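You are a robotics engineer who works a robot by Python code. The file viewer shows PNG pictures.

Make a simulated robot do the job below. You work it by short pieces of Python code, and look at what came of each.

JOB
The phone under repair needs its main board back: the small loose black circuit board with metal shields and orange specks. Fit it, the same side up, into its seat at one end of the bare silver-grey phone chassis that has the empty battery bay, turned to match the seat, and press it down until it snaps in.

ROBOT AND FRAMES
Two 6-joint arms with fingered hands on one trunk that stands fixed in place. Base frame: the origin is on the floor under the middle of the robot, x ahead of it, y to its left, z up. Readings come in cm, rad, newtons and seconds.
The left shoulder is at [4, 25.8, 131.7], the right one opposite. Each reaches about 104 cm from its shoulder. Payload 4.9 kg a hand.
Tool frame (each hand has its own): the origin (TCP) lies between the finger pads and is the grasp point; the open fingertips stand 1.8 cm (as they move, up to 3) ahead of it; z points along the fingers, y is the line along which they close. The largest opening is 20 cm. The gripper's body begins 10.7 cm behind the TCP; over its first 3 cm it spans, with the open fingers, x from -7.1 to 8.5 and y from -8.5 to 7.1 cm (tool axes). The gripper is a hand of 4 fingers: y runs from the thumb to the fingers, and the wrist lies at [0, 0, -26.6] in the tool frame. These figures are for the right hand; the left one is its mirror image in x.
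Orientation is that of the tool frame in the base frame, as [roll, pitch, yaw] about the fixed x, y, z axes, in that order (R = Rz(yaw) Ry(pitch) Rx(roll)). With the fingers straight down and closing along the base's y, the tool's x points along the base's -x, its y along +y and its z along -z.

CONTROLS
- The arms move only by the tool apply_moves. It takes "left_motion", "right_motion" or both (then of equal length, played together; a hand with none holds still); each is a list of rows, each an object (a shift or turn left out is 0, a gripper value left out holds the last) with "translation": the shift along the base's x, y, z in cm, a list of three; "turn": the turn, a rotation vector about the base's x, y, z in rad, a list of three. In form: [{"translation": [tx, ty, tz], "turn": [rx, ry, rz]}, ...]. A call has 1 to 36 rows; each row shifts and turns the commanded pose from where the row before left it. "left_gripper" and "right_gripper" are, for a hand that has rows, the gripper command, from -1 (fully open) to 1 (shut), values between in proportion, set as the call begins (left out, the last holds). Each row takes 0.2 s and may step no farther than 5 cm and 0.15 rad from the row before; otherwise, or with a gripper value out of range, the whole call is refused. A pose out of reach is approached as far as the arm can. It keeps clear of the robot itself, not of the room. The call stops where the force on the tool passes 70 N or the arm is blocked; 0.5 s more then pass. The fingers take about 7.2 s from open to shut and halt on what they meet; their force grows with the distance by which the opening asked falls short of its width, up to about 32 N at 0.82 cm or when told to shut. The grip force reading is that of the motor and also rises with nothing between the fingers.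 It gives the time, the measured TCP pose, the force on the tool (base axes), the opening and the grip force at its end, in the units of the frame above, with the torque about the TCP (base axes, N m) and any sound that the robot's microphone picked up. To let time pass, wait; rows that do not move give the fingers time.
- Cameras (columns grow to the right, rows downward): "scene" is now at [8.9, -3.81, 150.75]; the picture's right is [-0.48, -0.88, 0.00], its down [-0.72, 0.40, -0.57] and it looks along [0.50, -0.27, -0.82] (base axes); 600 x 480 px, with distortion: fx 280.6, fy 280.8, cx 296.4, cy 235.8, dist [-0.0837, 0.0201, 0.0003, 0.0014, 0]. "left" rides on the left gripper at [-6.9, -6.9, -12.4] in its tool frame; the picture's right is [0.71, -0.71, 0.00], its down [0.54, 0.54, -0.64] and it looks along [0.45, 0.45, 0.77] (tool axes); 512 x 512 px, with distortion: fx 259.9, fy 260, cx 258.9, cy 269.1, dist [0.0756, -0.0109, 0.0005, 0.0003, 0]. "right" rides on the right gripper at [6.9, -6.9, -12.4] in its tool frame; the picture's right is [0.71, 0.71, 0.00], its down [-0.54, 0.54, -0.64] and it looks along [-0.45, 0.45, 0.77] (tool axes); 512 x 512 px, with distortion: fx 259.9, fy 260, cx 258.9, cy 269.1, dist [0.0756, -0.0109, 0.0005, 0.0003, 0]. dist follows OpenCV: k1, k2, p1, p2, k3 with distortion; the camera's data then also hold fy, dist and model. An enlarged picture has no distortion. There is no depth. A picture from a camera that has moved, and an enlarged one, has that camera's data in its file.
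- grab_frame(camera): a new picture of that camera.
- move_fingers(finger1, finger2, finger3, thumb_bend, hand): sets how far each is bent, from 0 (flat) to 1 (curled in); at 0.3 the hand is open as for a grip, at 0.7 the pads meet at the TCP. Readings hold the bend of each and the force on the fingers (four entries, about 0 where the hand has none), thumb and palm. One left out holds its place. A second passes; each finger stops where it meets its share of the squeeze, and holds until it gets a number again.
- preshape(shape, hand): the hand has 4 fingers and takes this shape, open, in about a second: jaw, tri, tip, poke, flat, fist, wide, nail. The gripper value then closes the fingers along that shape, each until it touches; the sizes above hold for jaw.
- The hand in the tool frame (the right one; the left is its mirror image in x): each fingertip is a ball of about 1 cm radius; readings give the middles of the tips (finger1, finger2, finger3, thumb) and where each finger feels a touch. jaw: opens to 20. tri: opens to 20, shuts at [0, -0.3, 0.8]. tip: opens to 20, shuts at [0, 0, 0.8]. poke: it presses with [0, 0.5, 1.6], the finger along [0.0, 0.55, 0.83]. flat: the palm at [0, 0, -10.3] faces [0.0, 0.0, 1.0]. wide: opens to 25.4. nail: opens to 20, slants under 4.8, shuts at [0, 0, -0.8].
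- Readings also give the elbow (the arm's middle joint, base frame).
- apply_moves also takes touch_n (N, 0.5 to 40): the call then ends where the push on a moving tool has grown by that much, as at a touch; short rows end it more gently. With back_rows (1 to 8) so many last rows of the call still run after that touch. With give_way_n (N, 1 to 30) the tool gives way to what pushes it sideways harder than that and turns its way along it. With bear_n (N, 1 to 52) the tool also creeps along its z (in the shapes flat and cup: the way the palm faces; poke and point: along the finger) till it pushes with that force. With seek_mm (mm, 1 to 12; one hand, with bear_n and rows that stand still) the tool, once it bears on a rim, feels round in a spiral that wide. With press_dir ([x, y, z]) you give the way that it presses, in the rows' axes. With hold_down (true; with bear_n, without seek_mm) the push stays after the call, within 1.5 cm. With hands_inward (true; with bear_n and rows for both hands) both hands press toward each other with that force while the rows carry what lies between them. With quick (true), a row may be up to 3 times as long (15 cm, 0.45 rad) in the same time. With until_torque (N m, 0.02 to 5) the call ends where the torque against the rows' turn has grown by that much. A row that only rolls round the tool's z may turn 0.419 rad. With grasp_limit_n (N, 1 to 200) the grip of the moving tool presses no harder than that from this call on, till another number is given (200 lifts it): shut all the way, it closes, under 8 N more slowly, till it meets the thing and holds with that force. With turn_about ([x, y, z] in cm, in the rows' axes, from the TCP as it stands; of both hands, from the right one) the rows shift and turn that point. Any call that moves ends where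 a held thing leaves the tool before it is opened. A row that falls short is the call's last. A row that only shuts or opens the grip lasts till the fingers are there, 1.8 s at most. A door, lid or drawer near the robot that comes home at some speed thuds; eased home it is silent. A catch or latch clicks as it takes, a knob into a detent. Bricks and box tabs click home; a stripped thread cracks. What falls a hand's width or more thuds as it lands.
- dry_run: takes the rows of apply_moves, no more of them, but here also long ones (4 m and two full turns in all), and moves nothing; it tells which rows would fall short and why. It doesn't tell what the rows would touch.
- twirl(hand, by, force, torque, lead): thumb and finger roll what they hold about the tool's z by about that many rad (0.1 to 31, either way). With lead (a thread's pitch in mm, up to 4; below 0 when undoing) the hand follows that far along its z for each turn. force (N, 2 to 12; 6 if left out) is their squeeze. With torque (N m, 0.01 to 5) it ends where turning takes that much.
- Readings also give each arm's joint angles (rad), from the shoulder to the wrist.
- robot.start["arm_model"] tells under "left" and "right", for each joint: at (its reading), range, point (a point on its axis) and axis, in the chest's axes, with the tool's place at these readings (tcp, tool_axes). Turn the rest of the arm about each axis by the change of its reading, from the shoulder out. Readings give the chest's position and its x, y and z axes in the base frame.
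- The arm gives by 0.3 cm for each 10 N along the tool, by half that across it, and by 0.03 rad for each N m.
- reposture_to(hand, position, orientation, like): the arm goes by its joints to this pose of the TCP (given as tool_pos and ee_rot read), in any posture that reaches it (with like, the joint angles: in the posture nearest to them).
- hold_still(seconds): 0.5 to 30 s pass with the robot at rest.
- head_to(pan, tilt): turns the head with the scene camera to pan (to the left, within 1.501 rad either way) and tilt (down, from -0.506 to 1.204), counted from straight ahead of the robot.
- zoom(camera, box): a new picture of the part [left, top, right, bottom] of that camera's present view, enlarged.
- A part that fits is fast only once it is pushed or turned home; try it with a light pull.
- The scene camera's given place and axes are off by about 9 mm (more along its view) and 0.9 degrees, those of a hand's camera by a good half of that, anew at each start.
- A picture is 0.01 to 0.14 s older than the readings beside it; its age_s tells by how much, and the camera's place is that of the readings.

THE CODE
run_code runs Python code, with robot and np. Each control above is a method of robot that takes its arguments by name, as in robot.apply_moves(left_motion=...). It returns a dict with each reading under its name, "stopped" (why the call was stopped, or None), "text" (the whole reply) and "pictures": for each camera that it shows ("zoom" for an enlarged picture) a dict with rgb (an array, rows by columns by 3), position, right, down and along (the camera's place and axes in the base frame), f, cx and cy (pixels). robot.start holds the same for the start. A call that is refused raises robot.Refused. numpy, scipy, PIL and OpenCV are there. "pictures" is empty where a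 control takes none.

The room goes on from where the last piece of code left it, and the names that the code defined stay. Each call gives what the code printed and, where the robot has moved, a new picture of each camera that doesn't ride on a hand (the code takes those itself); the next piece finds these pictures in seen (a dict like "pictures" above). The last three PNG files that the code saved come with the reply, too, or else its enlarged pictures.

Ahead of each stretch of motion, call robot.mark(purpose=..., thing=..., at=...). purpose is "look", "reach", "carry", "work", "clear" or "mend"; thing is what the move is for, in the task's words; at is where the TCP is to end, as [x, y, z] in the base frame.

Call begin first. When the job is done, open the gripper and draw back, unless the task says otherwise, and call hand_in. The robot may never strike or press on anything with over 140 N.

Request:
begin()

```text
The code runs in /workdir/runs/start0.
time_s: 0.0
left_tool_pos: [73.62, -2.32, 110.29]
left_ee_rot: [3.141, 0.0, 2.662]
left_force: [0.1, -0.4, 0.4]
left_wrist_torque: [-0.01, 0.0, -0.03]
left_opening: 20.01
left_finger_force: 0.1
left_shape: jaw
left_bend: [0.3, 0.3, 0.3, 0.3]
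left_finger forces: [0.0, 0.0, 0.0, 0.0, 0.1, 0.0]
left_fingertips: [[-11.01, 0.0, 0.92], [-0.02, 11.01, 0.8], [10.99, -0.01, 0.8], [0.03, -11.07, 0.73]]
left_joint angles: [1.293, -0.407, 0.0, 0.627, 0.887, -2.524, 2.445]
left_elbow: [37.87, 11.05, 125.37]
right_tool_pos: [48.54, -55.34, 111.02]
right_ee_rot: [-3.141, 0.001, 2.663]
right_force: [-0.6, 0.2, -0.2]
right_wrist_torque: [0.0, -0.02, 0.01]
right_opening: 19.98
right_finger_force: 0.1
right_shape: jaw
right_bend: [0.3, 0.3, 0.3, 0.3]
right_finger forces: [0.0, 0.0, 0.1, 0.1, 0.0, 0.1]
right_fingertips: [[10.91, -0.06, 0.75], [-0.03, 10.92, 0.74], [-10.85, 0.02, 0.83], [0.11, -10.96, 0.84]]
right_joint angles: [-0.178, 2.002, 0.0, 1.772, -1.642, 1.564, 1.777]
right_elbow: [9.8, -59.6, 146.35]
chest position: [-0.02, -0.04, 131.78]
chest axes: [[1.0, 0.0, 0.0], [0.0, 1.0, 0.0], [0.0, 0.0, 1.0]]
head pan, tilt: [-0.504, 0.969]
at 0 s; pictures: scene
```

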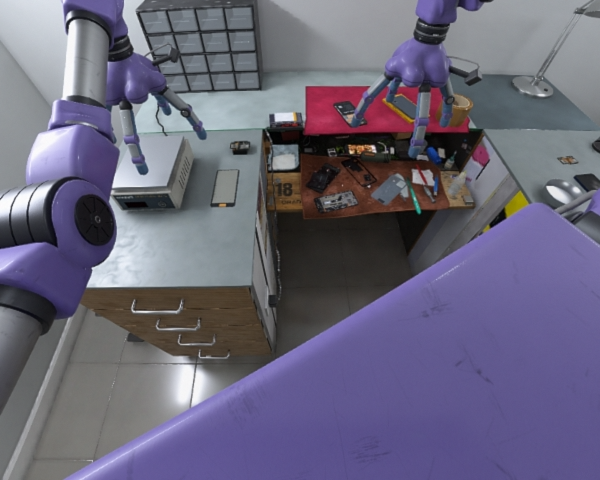

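```python
from PIL import Image
import cv2
def save(p,name):
    Image.fromarray(np.asarray(p['rgb']).astype(np.uint8)).save(name)
r=robot.zoom(camera='scene',box=[270,80,490,240]); z1=r['pictures']['zoom']; save(z1,'z1.png')
print({k:v for k,v in z1.items() if k!='rgb'}, z1['rgb'].shape)
r=robot.zoom(camera='scene',box=[295,140,395,220]); z2=r['pictures']['zoom']; save(z2,'z2.png')
r=robot.grab_frame(camera='right'); rp=r['pictures']['right']; save(rp,'r.png')
print({k:v for k,v in rp.items() if k!='rgb'})
print(robot.start.keys()); print(robot.start['arm_model'])
```

```text
{'position': array([  8.9 ,  -3.81, 150.75]), 'right': array([-0.4826, -0.8758,  0.    ]), 'down': array([-0.7216,  0.3977, -0.5667]), 'along': array([ 0.4963, -0.2735, -0.824 ]), 'f': 725.4, 'cx': 70.4, 'cy': 447.0, 'age_s': 0.037} (479, 600, 3)
{'position': array([ 39.28, -58.23, 123.33]), 'right': array([-3.026e-01,  9.531e-01, -1.000e-04]), 'down': array([0.7302, 0.232 , 0.6426]), 'along': array([ 0.6125,  0.1943, -0.7662]), 'f': 259.9, 'cx': 258.9, 'cy': 269.1, 'fy': 260.0, 'dist': array([ 0.0756, -0.0109,  0.0005,  0.0003,  0.    ]), 'model': 'radial', 'age_s': 0.035}
dict_keys(['stopped', 'text', 'time_s', 'left_tool_pos', 'left_ee_rot', 'left_force', 'left_wrist_torque', 'left_opening', 'left_finger_force', 'left_shape', 'left_bend', 'left_finger forces', 'left_fingertips', 'left_joint angles', 'left_elbow', 'right_tool_pos', 'right_ee_rot', 'right_force', 'right_wrist_torque', 'right_opening', 'right_finger_force', 'right_shape', 'right_bend', 'right_finger forces', 'right_fingertips', 'right_joint angles', 'right_elbow', 'chest position', 'chest axes', 'head pan, tilt', 'pictures', 'arm_model'])
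{'left': {'at': [1.29399, -0.40614, 0.0, 0.6271, 0.88698, -2.5241, 2.44538], 'range': [[-1.15192, 2.96706], [-0.40143, 2.56563], [0.0, 0.0], [0.03491, 2.51327], [-2.86234, 2.86234], [-2.86234, 2.86234], [-3.00197, 3.00197]], 'point': [[4.0, 18.16, 0.0], [4.0, 25.81, 0.0], [13.89, 21.39, -2.81], [37.87, 11.07, -6.22], [50.0, 6.23, -4.65], [73.69, -2.42, 5.12], [73.69, -2.42, -0.38]], 'axis': [[0.0, -1.0, 0.0], [0.2733, 0.0, 0.9619], [0.0, 0.0, 0.0], [-0.3801, -0.9186, 0.108], [-0.8759, 0.3199, -0.3612], [-0.8456, -0.1869, 0.5001], [-0.0001, 0.0, 1.0]], 'slides': [False, False, False, False, False, False, False], 'tcp': [73.69, -2.42, -21.45], 'tool_axes': [[-0.8876, 0.4607, 0.0], [0.4607, 0.8876, 0.0], [0.0001, 0.0, -1.0]]}, 'right': {'at': [-0.17767, 2.00189, 0.0, 1.77203, -1.64166, 1.56382, 1.77744], 'range': [[-1.15192, 2.96706], [-0.40143, 2.56563], [0.0, 0.0], [0.03491, 2.51327], [-2.86234, 2.86234], [-2.86234, 2.86234], [-3.00197, 3.00197]], 'point': [[4.0, -18.17, 0.0], [4.0, -25.81, 0.0], [4.83, -35.98, 4.6], [9.98, -59.71, 14.77], [22.95, -60.32, 12.72], [48.64, -55.41, 5.81], [48.64, -55.41, 0.31]], 'axis': [[0.0, -1.0, 0.0], [-0.9843, 0.0, 0.1767], [0.0, 0.0, 0.0], [0.1605, 0.4178, 0.8942], [0.9496, 0.1816, -0.2553], [0.2327, 0.8341, -0.5001], [0.0001, 0.0, -1.0]], 'slides': [False, False, False, False, False, False, False], 'tcp': [48.64, -55.41, -20.76], 'tool_axes': [[-0.8876, 0.4606, -0.0001], [0.4606, 0.8876, 0.0001], [0.0001, 0.0, -1.0]]}}
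at 0 s; pictures: z1.png, z2.png, r.png
```

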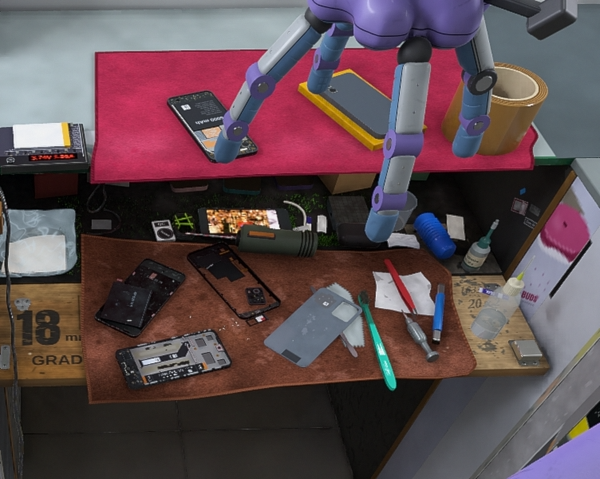

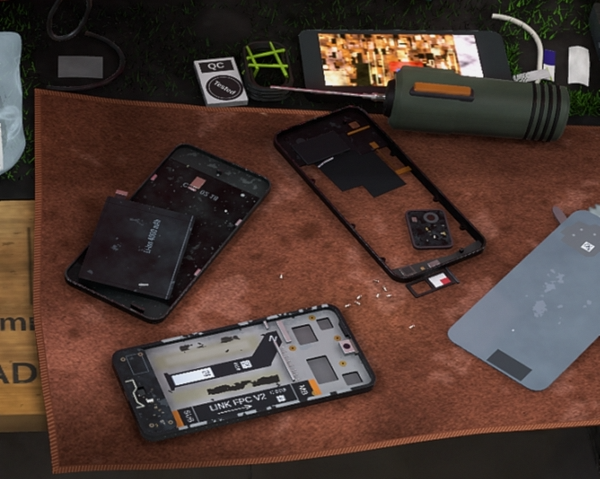

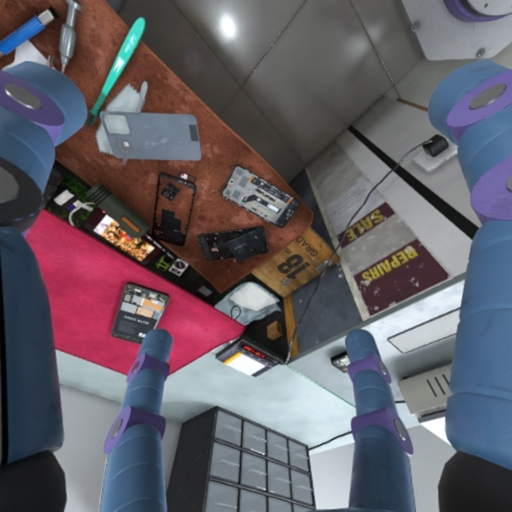

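```python
r=robot.zoom(camera='scene',box=[200,120,280,184]); z3=r['pictures']['zoom']; save(z3,'z1.png')
r=robot.zoom(camera='scene',box=[520,130,600,194]); z4=r['pictures']['zoom']; save(z4,'z2.png')
r=robot.grab_frame(camera='left'); lp=r['pictures']['left']; save(lp,'l.png')
print({k:v for k,v in lp.items() if k!='rgb'})
```

```text
{'position': array([ 76.61, -11.81, 122.46]), 'right': array([-9.534e-01, -3.017e-01,  2.000e-04]), 'down': array([-0.2309,  0.73  ,  0.6433]), 'along': array([-0.1942,  0.6134, -0.7656]), 'f': 259.9, 'cx': 258.9, 'cy': 269.1, 'fy': 260.0, 'dist': array([ 0.0756, -0.0109,  0.0005,  0.0003,  0.    ]), 'model': 'radial', 'age_s': 0.024}
at 0 s; pictures: z1.png, z2.png, l.png
```

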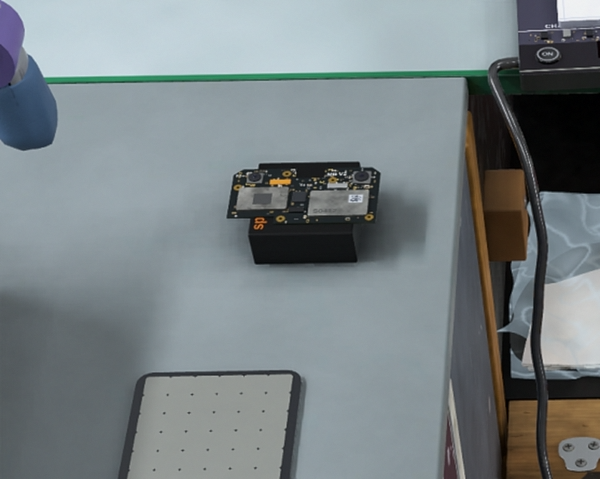

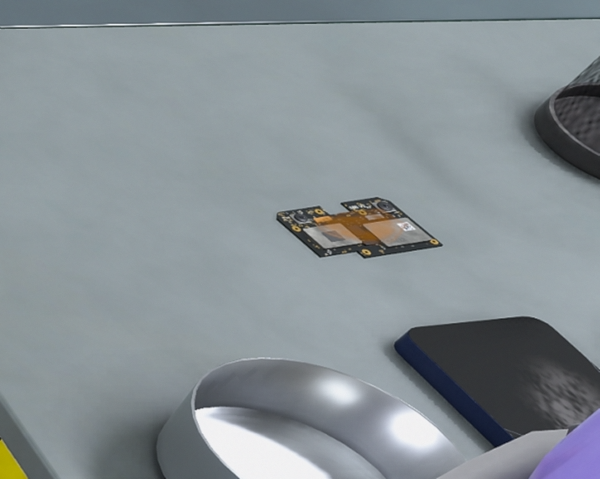

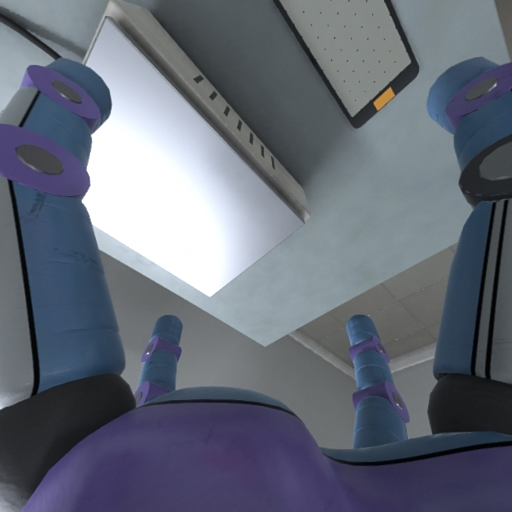

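```python
r=robot.zoom(camera='scene',box=[225,135,255,159]); z3=r['pictures']['zoom']; save(z3,'z1.png')
r=robot.zoom(camera='scene',box=[552,148,582,172]); z4=r['pictures']['zoom']; save(z4,'z2.png')
r=robot.zoom(camera='scene',box=[310,180,362,222]); z5=r['pictures']['zoom']; save(z5,'z3.png')
```

```text
at 0 s; pictures: z1.png, z2.png, z3.png
```

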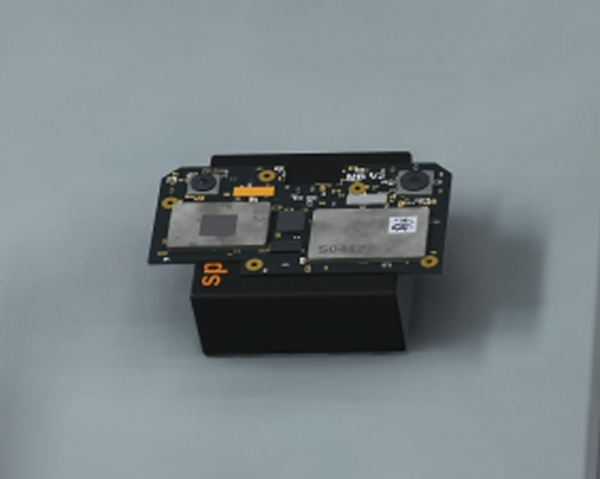

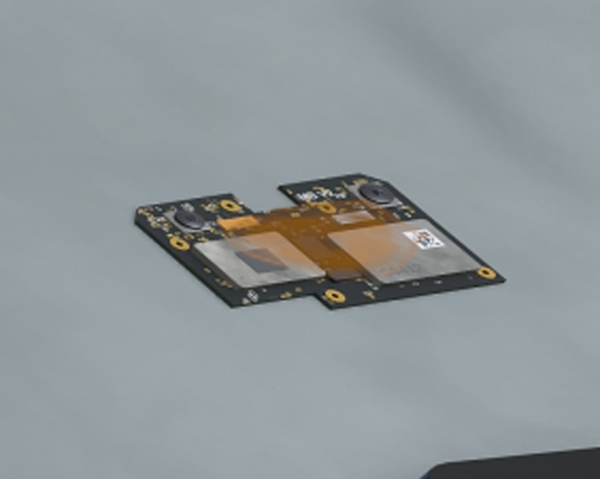

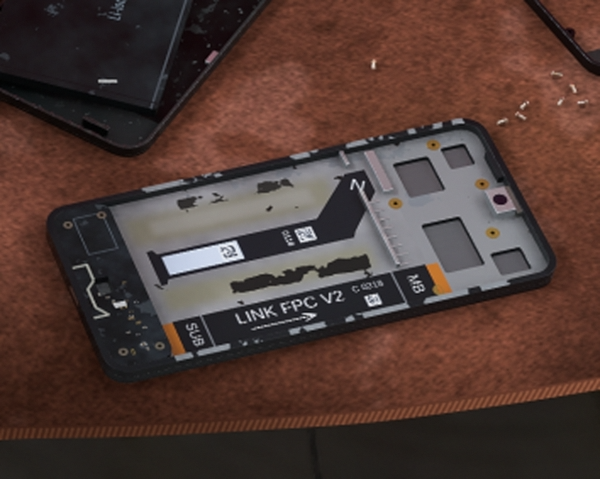

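```python
r=robot.zoom(camera='right',box=[216,152,304,240]); zr1=r['pictures']['zoom']; save(zr1,'z1.png')
print({k:v for k,v in zr1.items() if k!='rgb'}, zr1['rgb'].shape)
r=robot.zoom(camera='right',box=[310,330,370,390]); zr2=r['pictures']['zoom']; save(zr2,'z2.png')
r=robot.zoom(camera='right',box=[100,270,185,355]); zr3=r['pictures']['zoom']; save(zr3,'z3.png')
```

```text
{'position': array([ 39.28, -58.23, 123.33]), 'right': array([-3.026e-01,  9.531e-01, -1.000e-04]), 'down': array([0.7302, 0.232 , 0.6426]), 'along': array([ 0.6125,  0.1943, -0.7662]), 'f': 1516.6, 'cx': 249.4, 'cy': 677.4, 'age_s': 0.035} (512, 512, 3)
at 0 s; pictures: z1.png, z2.png, z3.png
```

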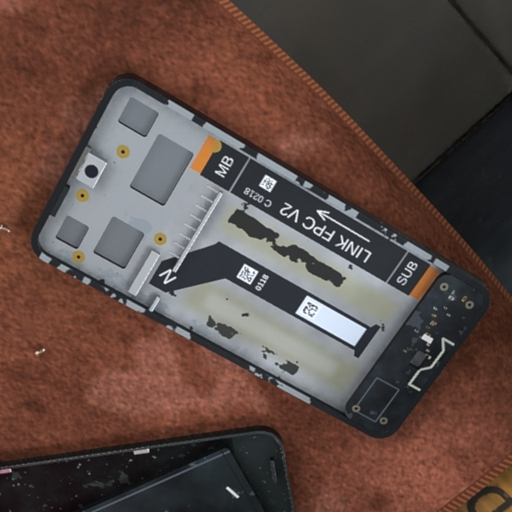

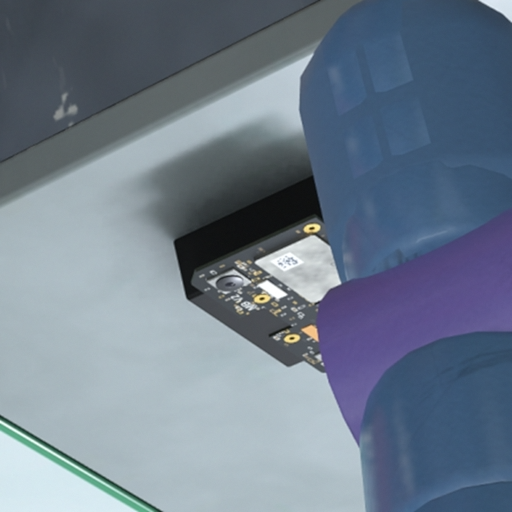

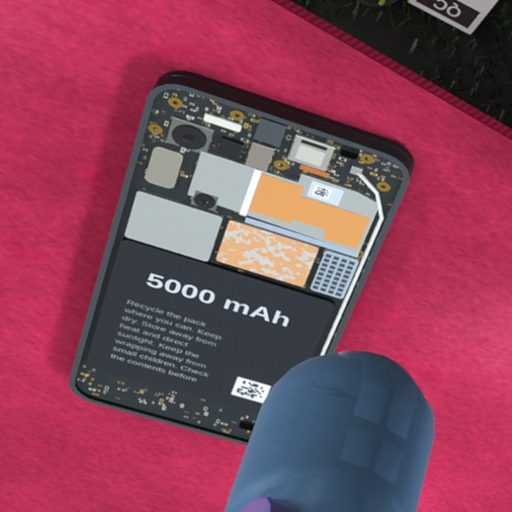

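```python
def ray(p,uv):
    u,v=uv
    if 'dist' in p and p.get('dist') is not None:
        K=np.array([[p['f'],0,p['cx']],[0,p.get('fy',p['f']),p['cy']],[0,0,1]])
        x,y=cv2.undistortPoints(np.array([[[u,v]]],float),K,np.array(p['dist'],float))[0,0]
    else:
        x=(u-p['cx'])/p['f']; y=(v-p['cy'])/p.get('fy',p['f'])
    d=x*np.array(p['right'])+y*np.array(p['down'])+np.array(p['along'])
    return np.array(p['position'],float), d/np.linalg.norm(d)
def onz(p,uv,z):
    o,d=ray(p,uv); return o+d*(z-o[2])/d[2]
def tri(*obs):
    A=np.zeros((3,3));b=np.zeros(3)
    rs=[ray(p,uv) for p,uv in obs]
    for o,d in rs:
        M=np.eye(3)-np.outer(d,d);A+=M;b+=M@o
    X=np.linalg.solve(A,b)
    return X,[np.linalg.norm(np.cross(X-o,d)) for o,d in rs]
def proj(p,X):
    X=np.atleast_2d(X)-np.array(p['position'])
    x=X@np.array(p['right'])/(X@np.array(p['along'])); y=X@np.array(p['down'])/(X@np.array(p['along']))
    if 'dist' in p and p.get('dist') is not None:
        k1,k2,p1,p2,k3=p['dist']; r2=x*x+y*y; s=1+k1*r2+k2*r2**2+k3*r2**3
        x,y=x*s+2*p1*x*y+p2*(r2+2*x*x), y*s+p1*(r2+2*y*y)+2*p2*x*y
    return np.stack([p['f']*x+p['cx'],p.get('fy',p['f'])*y+p['cy']],-1)
np.set_printoptions(precision=3,suppress=True)
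for n,a,b in [('cam',(500,199),(91.5,171)),('s1',(493,233),(123,152)),('s2',(482,184),(82,195.5)),('s3',(433,145),(78.5,256.5)),('s4',(396,203),(160.5,239)),('sub1',(123,351),(469,304)),('sub2',(160,346),(444,287))]:
    print(n,tri((z5,a),(zr1,b)))
for n,a,b in [('hole br',(429,261),(311,228)),('hole mid',(358,188),(262,298)),('hole tl',(266,176),(292,338)),('cam',(415,181),(230,283)),('qr',(403,224),(286,262))]:
    print(n,tri((z3,a),(zr2,b)))
for z in (85,90,95): print(onz(z4,(320,245),z))
```

```text
cam (array([ 60.531, -57.166,  72.392]), [np.float64(0.4557716151923892), np.float64(0.4557716151923792)])
s1 (array([ 59.651, -56.298,  72.085]), [np.float64(0.4253141034459018), np.float64(0.42531410344590065)])
s2 (array([ 61.624, -57.274,  72.023]), [np.float64(0.44617639577006735), np.float64(0.4461763957700682)])
s3 (array([ 63.896, -56.871,  71.971]), [np.float64(0.45032910401544296), np.float64(0.45032910401545323)])
s4 (array([ 62.305, -54.246,  72.048]), [np.float64(0.4262486732573418), np.float64(0.42624867325732413)])
sub1 (array([ 61.184, -42.861,  72.224]), [np.float64(0.3875586764267443), np.float64(0.3875586764267342)])
sub2 (array([ 60.807, -44.001,  72.242]), [np.float64(0.3620024516315465), np.float64(0.36200245163154776)])
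hole br (array([ 80.813, -26.001,  93.014]), [np.float64(0.14754998763985408), np.float64(0.14754998763986882)])
hole mid (array([ 83.972, -25.602,  93.035]), [np.float64(0.13271001592470552), np.float64(0.13271001592471596)])
hole tl (array([ 85.422, -23.933,  93.038]), [np.float64(0.1106564397376728), np.float64(0.1106564397376508)])
cam (array([ 83.459, -26.804,  93.125]), [np.float64(0.13431338292933473), np.float64(0.13431338292931994)])
qr (array([ 82.165, -25.959,  93.132]), [np.float64(0.13419724155693435), np.float64(0.1341972415569348)])
[  29.21  -132.878   85.   ]
[  27.665 -123.063   90.   ]
[  26.121 -113.248   95.   ]
at 0 s; pictures: none, as the robot has not moved
```

```python
def rect(p,c,z,yaw=0,half=(5,5),s=80,grid=True):
    # picture up = direction yaw, right = yaw-90deg
    up=np.array([np.cos(yaw),np.sin(yaw),0]); rt=np.array([np.sin(yaw),-np.cos(yaw),0])
    W=int(2*half[0]*s);H=int(2*half[1]*s)
    uu,vv=np.meshgrid((np.arange(W)-W/2)/s,-(np.arange(H)-H/2)/s)
    X=np.array([c[0],c[1],z])+uu[...,None]*rt+vv[...,None]*up
    uv=proj(p,X.reshape(-1,3)).reshape(H,W,2).astype(np.float32)
    im=cv2.remap(np.asarray(p['rgb']).astype(np.uint8),uv[...,0],uv[...,1],cv2.INTER_CUBIC)
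    im=(255*(im/255.)**0.7).astype(np.uint8)
    if grid:
        ov=im.copy()
        for k in range(-int(half[0]),int(half[0])+1):
            cv2.line(ov,(int(W/2+k*s),0),(int(W/2+k*s),H),(0,255,0) if k else (255,0,0),1)
        for k in range(-int(half[1]),int(half[1])+1):
            cv2.line(ov,(0,int(H/2+k*s)),(W,int(H/2+k*s)),(0,255,0) if k else (255,0,0),1)
        im=cv2.addWeighted(im,0.7,ov,0.3,0)
    return im
def sv(im,n): Image.fromarray(im).save(n)
sv(rect(z3,(83.7,-24.1),93.03,yaw=-0.5),'a.png')
sv(rect(zr1,(61.7,-55.5),72.05,yaw=-1.85),'b.png')
sv(rect(z5,(61.3,-55.5),72.05,yaw=-1.85),'c.png')
```

```text
at 0 s; pictures: a.png, b.png, c.png
```

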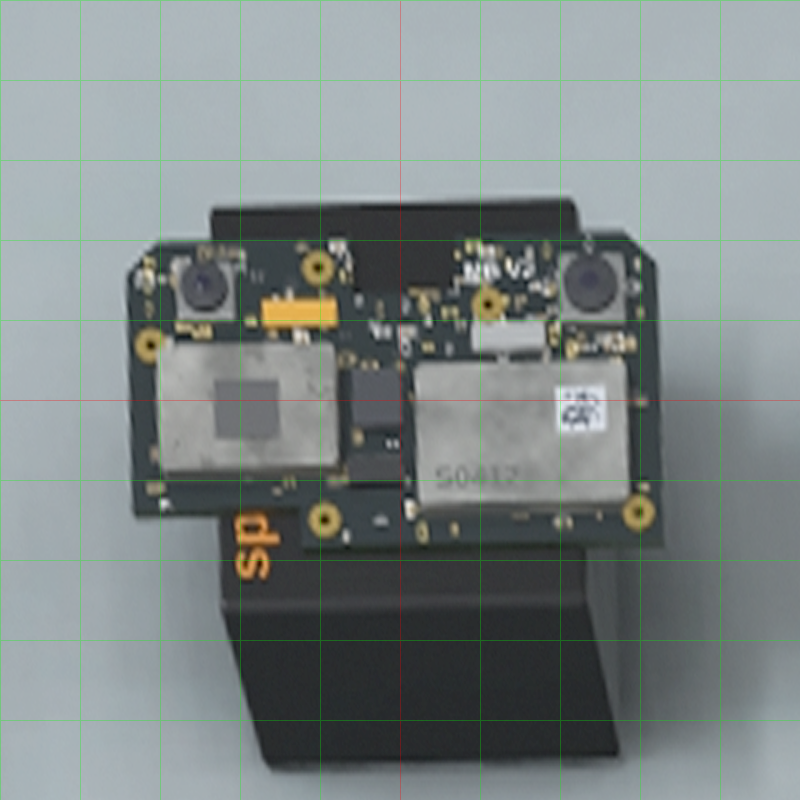

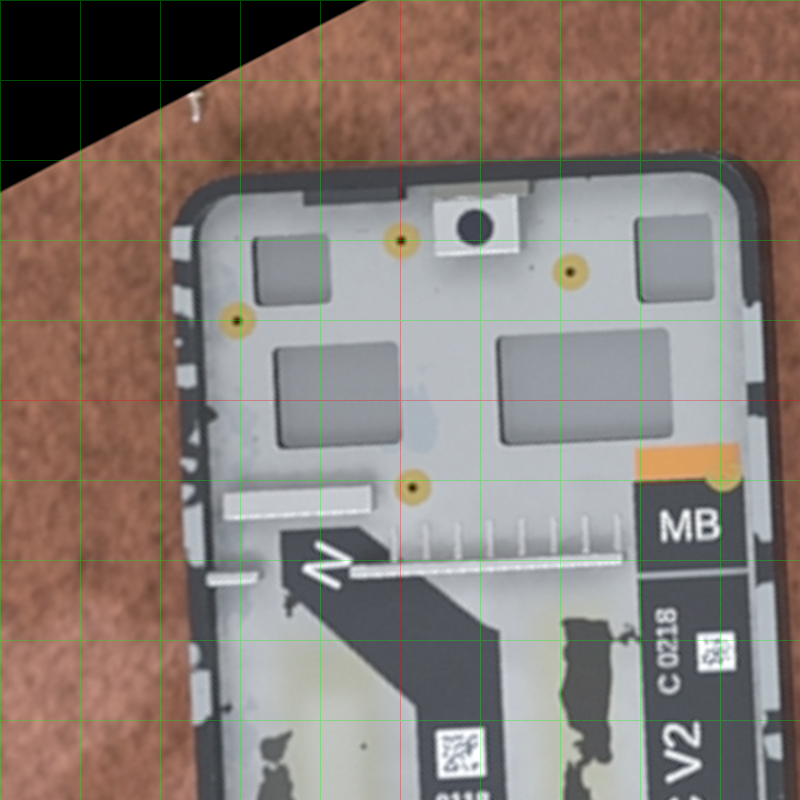

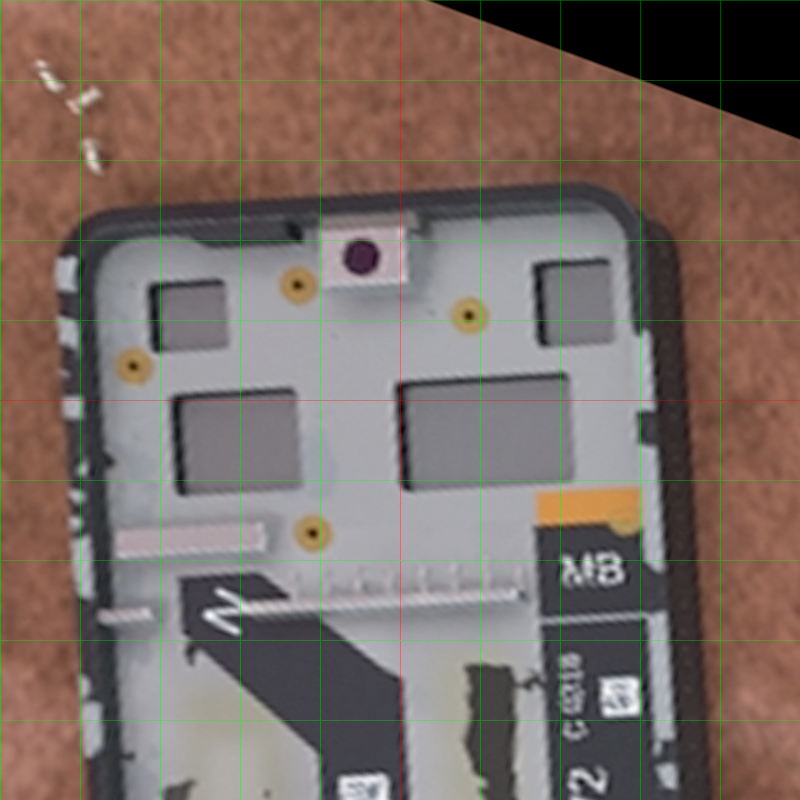

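```python
from scipy.spatial.transform import Rotation as Rot
from scipy.optimize import least_squares
AM=robot.start['arm_model']['right']; CH=np.array([-0.02,-0.04,131.78])
def fk(q,full=False):
    R=np.eye(3);t=np.zeros(3);pts=[]
    for i in range(7):
        a=np.array(AM['axis'][i]);p=np.array(AM['point'][i])
        pts.append(R@p+t+CH)
        if np.linalg.norm(a)<0.5: continue
        Ri=Rot.from_rotvec(a/np.linalg.norm(a)*(q[i]-AM['at'][i])).as_matrix()
        t=t+R@(p-Ri@p);R=R@Ri
    P=R@np.array(AM['tcp'])+t+CH; Rt=R@np.array(AM['tool_axes']).T
    return (P,Rt,pts) if full else (P,Rt)
def ik(P,R,q0):
    def f(q):
        p,r=fk(q); return np.r_[p-P,30*Rot.from_matrix(r@R.T).as_rotvec(),1e-3*(q-q0)]
    s=least_squares(f,q0); return s.x,np.linalg.norm(s.fun[:6])
def toolR(yaw_u,lean,flip=False):
    u=np.array([np.cos(yaw_u),np.sin(yaw_u),0]); y=np.array([-np.sin(yaw_u),np.cos(yaw_u),0])
    z=np.sin(lean)*u+np.array([0,0,-np.cos(lean)])
    if flip:y=-y
    return np.stack([np.cross(y,z),y,z],1)
def pose(r): return np.array(r['right_tool_pos'],float),Rot.from_euler('xyz',r['right_ee_rot']).as_matrix()
P0,R0=pose(robot.start); q0=np.array(robot.start['right_joint angles'])
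def track(q,Pa,Ra,Pb,Rb,n=12):
    w=Rot.from_matrix(Rb@Ra.T).as_rotvec()
    for k in range(1,n+1):
        q,e=ik(Pa+(Pb-Pa)*k/n,Rot.from_rotvec(w*k/n).as_matrix()@Ra,q)
    return q,e
for lean in (0.15,0.2,0.25,0.3):
    Rp=toolR(-0.478,lean); Pp=np.array([83.7,-24.1,93.3])-1.8*Rp[:,2]
    q,e=track(q0,P0,R0,Pp,Rp); print(lean,'pick',q,round(e,2),fk(q,1)[2][3],fk(q,1)[2][5])
    for l2 in (lean,0,-0.15):
        Rs=toolR(-1.807,l2); Ps=np.array([60.7,-55.7,73.2])-1.8*Rs[:,2]
        q2,e=track(q,Pp,Rp,Ps,Rs); print('   seat',l2,q2,round(e,2),fk(q2,1)[2][3])
sp=robot.start['pictures']['scene']
print('pink corner',tri((z1,(90,182)),(rp,(245,332))))
print('box bottom', [onz(z3,(205,355),z) for z in (89.5,90,90.5)], onz(z3,(191,295),92.9))
r=robot.zoom(camera='right',box=[100,310,210,420]); save(r['pictures']['zoom'],'a.png')
r=robot.zoom(camera='scene',box=[335,60,435,170]); save(r['pictures']['zoom'],'b.png')
r=robot.zoom(camera='scene',box=[110,90,220,190]); save(r['pictures']['zoom'],'c.png')
```

```text
0.15 pick [-1.489  3.191 -0.     0.422 -0.443  1.298  1.767] 0.0 [ 41.392 -24.001 131.552] [ 79.939 -22.149 121.352]
   seat 0.15 [-1.475  2.701 -0.     1.04  -0.514  0.712  3.025] 0.0 [ 37.887 -41.769 131.753]
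   seat 0 [-1.486  2.636 -0.     0.997 -0.263  0.755  2.732] 0.0 [ 36.794 -43.908 131.28 ]
   seat -0.15 [-1.529  2.583 -0.     0.916 -0.05   0.869  2.459] 0.0 [ 35.742 -45.611 129.832]
0.2 pick [-1.403  3.202 -0.     0.599 -0.421  1.137  1.855] 0.0 [ 41.251 -23.593 134.767] [ 78.699 -21.507 121.105]
   seat 0.2 [-1.477  2.724 -0.     1.046 -0.599  0.714  3.118] 0.0 [ 38.246 -40.983 131.708]
   seat 0 [-1.486  2.636 -0.     0.997 -0.263  0.755  2.732] 0.0 [ 36.794 -43.908 131.28 ]
   seat -0.15 [-1.529  2.583 -0.     0.916 -0.05   0.869  2.459] 0.0 [ 35.742 -45.611 129.832]
0.25 pick [-1.347  3.214 -0.     0.719 -0.42   1.012  1.935] 0.0 [ 40.997 -23.166 136.843] [ 77.471 -20.871 120.789]
   seat 0.25 [-1.482  2.748 -0.     1.049 -0.682  0.723  3.205] 0.0 [ 38.593 -40.169 131.565]
   seat 0 [-1.486  2.636 -0.     0.997 -0.263  0.755  2.732] 0.0 [ 36.794 -43.908 131.28 ]
   seat -0.15 [-1.529  2.583 -0.     0.916 -0.05   0.869  2.459] 0.0 [ 35.742 -45.611 129.832]
0.3 pick [-1.305  3.226  0.     0.815 -0.433  0.903  2.017] 0.0 [ 40.715 -22.72  138.4  ] [ 76.259 -20.243 120.404]
   seat 0.3 [-1.49   2.772  0.     1.048 -0.761  0.74   3.286] 0.0 [ 38.923 -39.337 131.324]
   seat 0 [-1.486  2.636  0.     0.997 -0.263  0.755  2.732] 0.0 [ 36.794 -43.908 131.28 ]
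   seat -0.15 [-1.529  2.583  0.     0.916 -0.05   0.869  2.459] 0.0 [ 35.742 -45.611 129.832]
pink corner (array([ 82.647, -47.435,  90.1  ]), [np.float64(0.20968180640776168), np.float64(0.20968180640772574)])
box bottom [array([ 84.825, -21.467,  89.5  ]), array([ 84.205, -21.323,  90.   ]), array([ 83.586, -21.179,  90.5  ])] [ 82.673 -20.965  92.9  ]
at 0 s; pictures: a.png, b.png, c.png
```

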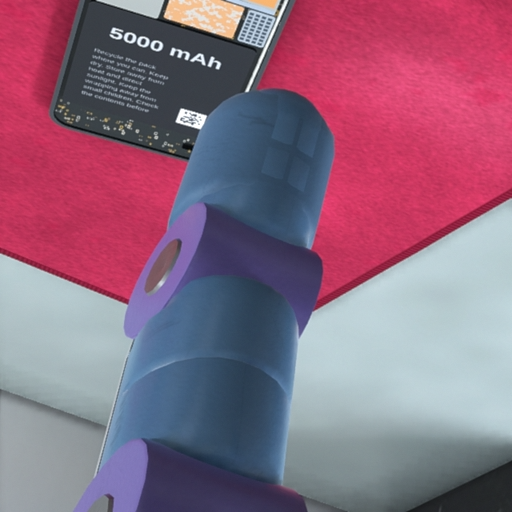

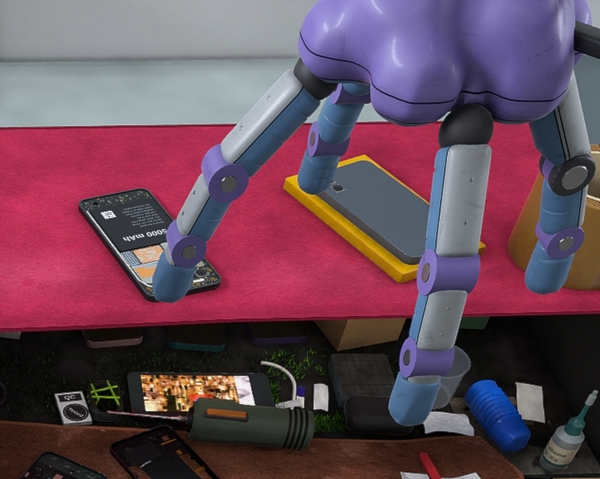

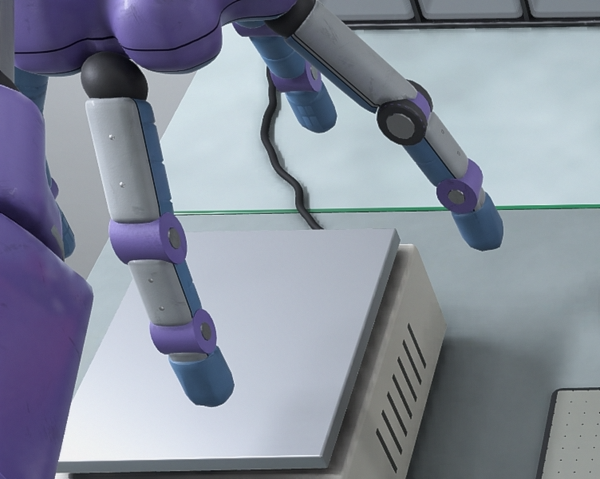

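```python
RG=np.array(AM['range']); 
def wrap(q):
    q=np.array(q); 
    for i in range(7):
        m=RG[i].mean(); q[i]=(q[i]-m+np.pi)%(2*np.pi)-np.pi+m
    q[2]=0
    return q
def allik(P,R,n=60,seed=0,lim=True):
    rng=np.random.default_rng(seed); out=[]
    for k in range(n):
        q=rng.uniform(RG[:,0],RG[:,1]+1e-9); q,e=ik(P,R,q); q=wrap(q)
        if e<0.05 and (not lim or (np.all(q>=RG[:,0]-1e-3) and np.all(q<=RG[:,1]+1e-3))) and not any(np.abs(q-o).max()<0.02 for o in out): out.append(q)
    return out
print('start');[print('  ',q,fk(q,1)[2][3]) for q in allik(P0,R0,40)]
for flip in (False,True):
    lean=0.2
    Rp=toolR(-0.478,lean,flip); Pp=np.array([83.7,-24.1,93.3])-1.8*Rp[:,2]
    Rs=toolR(-1.807,lean,flip); Ps=np.array([60.7,-55.7,73.2])-1.8*Rs[:,2]
    print(flip,'pick');[print('  ',q,fk(q,1)[2][3]) for q in allik(Pp,Rp,40)]
    print(flip,'seat');[print('  ',q,fk(q,1)[2][3]) for q in allik(Ps,Rs,40)]
def row(Pa,Ra,Pb,Rb): return {'translation':[float(x) for x in Pb-Pa],'turn':[float(x) for x in Rot.from_matrix(Rb@Ra.T).as_rotvec()]}
Rp=toolR(-0.478,0.2); Pp=np.array([83.7,-24.1,93.3])-1.8*Rp[:,2]
Rs=toolR(-1.807,0.2); Ps=np.array([60.7,-55.7,73.2])-1.8*Rs[:,2]
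up=np.array([0,0,1.])
d=robot.dry_run(right_motion=[row(P0,R0,Pp+6*up,Rp),row(Pp+6*up,Rp,Pp,Rp),row(Pp,Rp,Pp+6*up,Rp),row(Pp+6*up,Rp,Ps+20*up,Rs),row(Ps+20*up,Rs,Ps,Rs)]); print(d['text'])
```

```text
start
   [-0.173  1.997  0.     1.778 -1.649  1.568  1.781] [  9.862 -59.82  146.428]
   [-0.173  1.997  0.     1.778  2.417 -1.568 -0.435] [  9.859 -59.825 146.417]
False pick
   [ 1.119 -0.06   0.     0.599  0.471 -1.876 -0.45 ] [ 38.923 -23.604 118.474]
   [ 1.119 -0.06   0.     0.599  2.416  1.876  1.495] [ 38.923 -23.603 118.475]
False seat
   [0.502 0.418 0.    1.046 2.674 1.941 2.538] [ 23.263 -40.992 103.46 ]
   [ 0.502  0.418  0.     1.046  0.795 -1.941  0.659] [ 23.263 -40.993 103.46 ]
True pick
   [ 1.119 -0.06   0.     0.6    2.416  1.876 -1.647] [ 38.919 -23.603 118.463]
   [ 1.119 -0.06   0.     0.6    0.472 -1.876  2.691] [ 38.919 -23.604 118.462]
True seat
   [ 0.502  0.418  0.     1.046  0.795 -1.941 -2.483] [ 23.259 -40.991 103.457]
   [ 0.502  0.418  0.     1.047  2.674  1.941 -0.603] [ 23.26  -40.991 103.457]
right hand would fall short: row 1, 2, 3, 4, 5 (row 1: joint 2 at its end (1 is at the shoulder); short by 34.5 cm and 0.14 rad; another posture of the arm reaches the last pose)
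right fingertips at the last pose, as now bent (base frame): [[63.3, -45.2, 71.9], [71.4, -58.1, 74.1], [58.3, -66.0, 76.2], [50.2, -53.0, 74.1]]
at 0 s; pictures: scene
```

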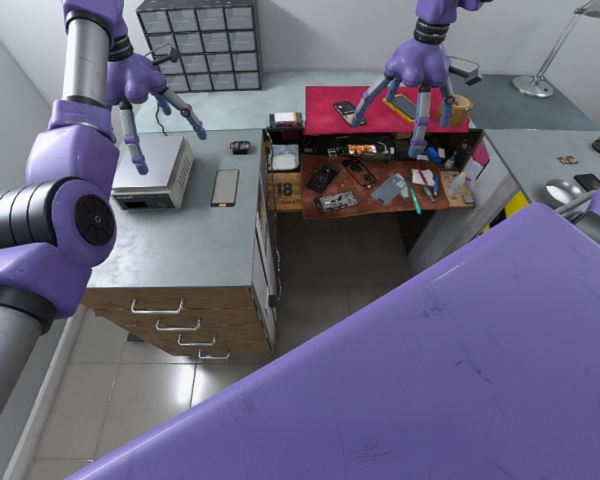

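```python
u_b=np.array([np.cos(-0.478),np.sin(-0.478),0])
Rp=toolR(-0.478,0.2); Pp=np.array([83.7,-24.1,93.3])-1.8*Rp[:,2]
for Pa in (Pp-9*Rp[:,2], np.array([78,-31,108.])):
  print('Pa',Pa)
  for qa in allik(Pa,Rp,30):
    print(qa)
    for s in np.linspace(0,1,9):
        p,R,pts=fk(q0+(qa-q0)*s,1); print('   ',p,R[:,2],pts[3],pts[5])
help(robot.reposture_to); help(robot.apply_moves); help(robot.preshape)
```

```text
Pa [ 81.795 -23.113 103.885]
[ 1.121 -0.077  0.     0.819  0.642 -2.207 -0.284]
    [ 48.612 -55.46  111.009] [-0. -0. -1.] [  9.966 -59.748 146.552] [ 48.623 -55.45  137.579]
    [ 61.856 -54.3   116.875] [ 0.549  0.313 -0.775] [  7.355 -62.618 138.091] [ 47.267 -62.626 137.462]
    [ 71.331 -59.376 127.841] [ 0.917  0.315 -0.246] [  7.704 -63.019 128.995] [ 46.974 -67.747 134.369]
    [ 74.91  -70.491 134.796] [ 0.979 -0.027  0.204] [ 10.979 -60.922 120.64 ] [ 48.909 -69.775 129.373]
    [ 75.79  -80.727 130.966] [ 0.838 -0.482  0.257] [ 16.589 -56.47  114.271] [ 53.53  -67.923 124.146]
    [ 78.304 -81.246 118.343] [ 0.676 -0.733 -0.082] [ 23.492 -49.96  110.778] [ 60.349 -61.783 120.531]
    [ 82.617 -68.291 105.664] [ 0.552 -0.635 -0.54 ] [ 30.377 -41.832 110.546] [ 67.951 -51.415 120.019]
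    [ 84.782 -46.098 100.495] [ 0.395 -0.328 -0.858] [ 35.899 -32.629 113.385] [ 74.275 -37.375 123.287]
    [ 81.795 -23.113 103.885] [ 0.176 -0.091 -0.98 ] [ 38.912 -22.972 118.567] [ 77.11  -20.685 129.925]
[ 1.121 -0.077  0.     0.819  2.221  2.208  1.295]
    [ 48.612 -55.46  111.009] [-0. -0. -1.] [  9.966 -59.748 146.552] [ 48.623 -55.45  137.579]
    [ 50.444 -44.813 118.003] [ 0.12   0.67  -0.732] [  7.355 -62.618 138.091] [ 47.266 -62.624 137.461]
    [ 51.701 -41.613 133.48 ] [ 0.178  0.983 -0.033] [  7.704 -63.018 128.994] [ 46.974 -67.744 134.37 ]
    [ 49.206 -50.429 147.588] [0.011 0.728 0.685] [ 10.979 -60.922 120.64 ] [ 48.909 -69.772 129.375]
    [ 46.12  -66.692 149.636] [-0.279  0.046  0.959] [ 16.59  -56.469 114.27 ] [ 53.53  -67.921 124.15 ]
    [ 48.918 -79.112 137.119] [-0.43  -0.652  0.624] [ 23.493 -49.96  110.778] [ 60.348 -61.783 120.535]
    [ 60.208 -76.751 117.971] [-0.291 -0.954 -0.077] [ 30.378 -41.831 110.546] [ 67.95  -51.417 120.022]
    [ 74.581 -56.044 104.383] [ 0.012 -0.703 -0.711] [ 35.899 -32.628 113.385] [ 74.275 -37.376 123.288]
    [ 81.795 -23.113 103.885] [ 0.176 -0.091 -0.98 ] [ 38.912 -22.97  118.567] [ 77.111 -20.684 129.926]
Pa [ 78. -31. 108.]
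[ 1.042  0.046  0.     1.085  0.946 -2.535 -0.149]
    [ 48.612 -55.46  111.009] [-0. -0. -1.] [  9.966 -59.748 146.552] [ 48.623 -55.45  137.579]
    [ 61.998 -52.329 117.08 ] [ 0.553  0.335 -0.763] [  7.431 -62.516 138.624] [ 47.307 -61.221 137.355]
    [ 71.451 -56.204 129.513] [ 0.918  0.339 -0.206] [  7.502 -63.103 130.062] [ 47.059 -65.206 134.984]
    [ 74.348 -67.595 138.019] [ 0.967 -0.032  0.252] [ 10.193 -61.475 122.013] [ 48.647 -66.74  131.336]
    [ 73.995 -78.964 134.801] [ 0.814 -0.514  0.27 ] [ 15.077 -57.728 115.54 ] [ 52.353 -65.318 127.634]
    [ 75.048 -80.663 122.118] [ 0.648 -0.753 -0.116] [ 21.356 -52.086 111.461] [ 57.84  -60.655 125.202]
    [ 77.928 -69.238 109.534] [ 0.518 -0.621 -0.588] [ 27.979 -44.884 110.219] [ 64.153 -52.739 125.154]
    [ 79.414 -49.92  104.676] [ 0.36  -0.304 -0.882] [ 33.814 -36.551 111.816] [ 69.861 -41.854 128.12 ]
    [ 78. -31. 108.] [ 0.176 -0.091 -0.98 ] [ 37.819 -27.581 115.81 ] [ 73.315 -28.572 134.041]
[1.042 0.046 0.    1.085 2.064 2.535 0.969]
    [ 48.612 -55.46  111.009] [-0. -0. -1.] [  9.966 -59.748 146.552] [ 48.623 -55.45  137.579]
    [ 48.771 -43.648 117.479] [ 0.055  0.661 -0.748] [  7.431 -62.516 138.624] [ 47.307 -61.22  137.355]
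    [ 48.572 -38.774 132.718] [ 0.057  0.995 -0.085] [  7.502 -63.103 130.062] [ 47.059 -65.204 134.984]
    [ 45.1   -46.004 147.57 ] [-0.133  0.78   0.611] [ 10.193 -61.475 122.012] [ 48.647 -66.738 131.337]
    [ 41.16  -61.864 151.486] [-0.421  0.13   0.898] [ 15.078 -57.728 115.54 ] [ 52.352 -65.316 127.637]
    [ 42.933 -75.892 141.067] [-0.561 -0.573  0.597] [ 21.356 -52.086 111.461] [ 57.839 -60.655 125.205]
    [ 53.511 -76.993 123.019] [-0.4   -0.913 -0.08 ] [ 27.979 -44.884 110.219] [ 64.152 -52.741 125.156]
    [ 68.471 -60.444 109.187] [-0.052 -0.7   -0.713] [ 33.814 -36.55  111.816] [ 69.86  -41.855 128.121]
    [ 78. -31. 108.] [ 0.176 -0.091 -0.98 ] [ 37.819 -27.58  115.81 ] [ 73.316 -28.572 134.041]
Help on function call in module __main__:

call(**given)

Help on function call in module __main__:

call(**given)

Help on function call in module __main__:

call(**given)
at 0 s; pictures: none, as the robot has not moved
```

```python
def mosaic(n=3):
    out=[];s=512/n
    for i in range(n):
        for j in range(n):
            out.append(robot.zoom(camera='right',box=[int(j*s),int(i*s),min(512,int((j+1)*s+1)),min(512,int((i+1)*s+1))])['pictures']['zoom'])
    return out
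views=[dict(r=robot.start,wide=rp,tiles=mosaic()+[zr1,zr2,zr3])]
Pa=np.array([77.,-30.,107.]); Ra=toolR(-0.478,0.25)
qs=[q for q in allik(Pa,Ra,30) if q[5]<0]; print(qs)
robot.mark(purpose='reach',thing='main board',at=[float(x) for x in Pa])
try:
    r=robot.reposture_to(hand='right',position=Pa.tolist(),orientation=Rot.from_matrix(Ra).as_euler('xyz').tolist(),like=qs[0].tolist())
    print(r['text'])
    w=robot.grab_frame(camera='right')['pictures']['right']; save(w,'a.png')
except robot.Refused as e: print('refused',e); save(rp,'a.png')
```

```text
[array([ 0.96 ,  0.021,  0.   ,  1.207,  0.899, -2.527, -0.153])]
time_s: 8.2
left_tool_pos: [73.62, -2.3, 110.29]
left_ee_rot: [3.141, 0.0, 2.662]
left_force: [-0.3, 0.1, -0.3]
left_wrist_torque: [-0.02, 0.04, 0.01]
left_opening: 20.01
left_finger_force: 0.0
left_shape: jaw
left_bend: [0.3, 0.3, 0.3, 0.3]
left_finger forces: [0.0, 0.1, 0.1, 0.1, 0.0, 0.0]
left_fingertips: [[-11.01, 0.0, 0.92], [-0.02, 11.01, 0.8], [10.99, -0.01, 0.8], [0.03, -11.07, 0.73]]
left_joint angles: [1.293, -0.407, 0.0, 0.627, 0.887, -2.524, 2.445]
left_elbow: [37.87, 11.05, 125.37]
right_tool_pos: [76.97, -30.03, 107.04]
right_ee_rot: [-3.141, 0.252, 2.658]
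right_force: [-0.2, 0.5, -0.1]
right_wrist_torque: [0.0, 0.0, 0.0]
right_opening: 19.98
right_finger_force: 0.1
right_shape: jaw
right_bend: [0.3, 0.3, 0.3, 0.3]
right_finger forces: [0.0, 0.0, 0.0, 0.0, 0.1, 0.0]
right_fingertips: [[10.91, -0.06, 0.75], [-0.03, 10.92, 0.74], [-10.85, 0.02, 0.83], [0.11, -10.96, 0.84]]
right_joint angles: [0.96, 0.021, 0.0, 1.21, 0.899, -2.527, -0.148]
right_elbow: [36.37, -26.53, 112.89]
chest position: [-0.02, -0.03, 131.78]
chest axes: [[1.0, 0.0, 0.0], [0.0, 1.0, -0.0001], [0.0, 0.0001, 1.0]]
head pan, tilt: [-0.504, 0.969]
at 8 s; pictures: scene, a.png
```

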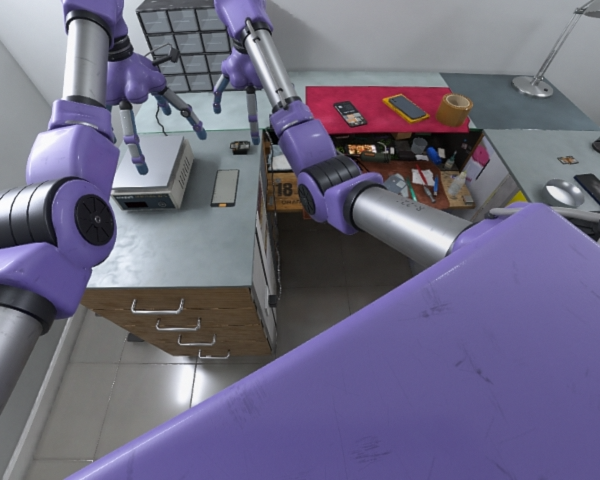

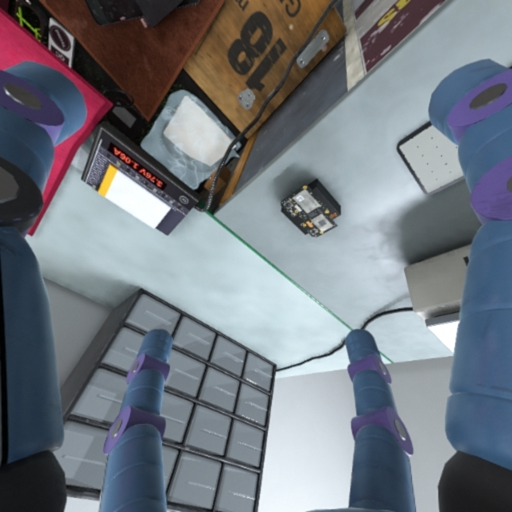

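```python
def zoomat(X,half=43,cam='right',w=None):
    if w is None: w=robot.grab_frame(camera=cam)['pictures'][cam]
    u,v=proj(w,np.array(X,float))[0]; H,W=w['rgb'].shape[:2]
    u=min(max(u,half),W-half); v=min(max(v,half),H-half)
    return robot.zoom(camera=cam,box=[int(u-half),int(v-half),int(u-half)+2*half,int(v-half)+2*half])['pictures']['zoom']
zb1=zoomat([83.7,-24.1,93],43,w=w); save(zb1,'a.png')
tipz0=[robot.zoom(camera='right',box=b)['pictures']['zoom'] for b in ([110,310,196,396],[320,310,406,396],[0,40,110,150],[402,40,512,150])]
views.append(dict(r=r,wide=w,tiles=mosaic()+[zb1]))
r=robot.preshape(shape='tip',hand='right')
def show(r):
    print('\n'.join(l for l in r['text'].split('\n') if not l.startswith(('left_','chest','head'))))
show(r)
w=robot.grab_frame(camera='right')['pictures']['right']; save(w,'b.png')
sv(rect(zb1,(83.7,-24.1),93.03,yaw=-0.5),'c.png')
```

```text
time_s: 9.1
right_tool_pos: [76.97, -30.08, 107.05]
right_ee_rot: [-3.141, 0.252, 2.658]
right_force: [0.5, 0.1, -0.2]
right_wrist_torque: [0.01, 0.01, 0.01]
right_opening: 19.98
right_finger_force: 0.2
right_shape: tip
right_bend: [0.0, 0.3, 0.0, 0.3]
right_finger forces: [0.0, 0.0, 0.0, 0.0, 0.0, 0.1]
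right_fingertips: [[14.32, -0.09, -1.16], [-0.03, 10.92, 0.74], [-14.27, -0.04, -1.03], [0.11, -10.96, 0.84]]
right_joint angles: [0.96, 0.021, 0.0, 1.21, 0.897, -2.527, -0.148]
right_elbow: [36.37, -26.53, 112.89]
at 9 s; pictures: scene, a.png, b.png, c.png
```

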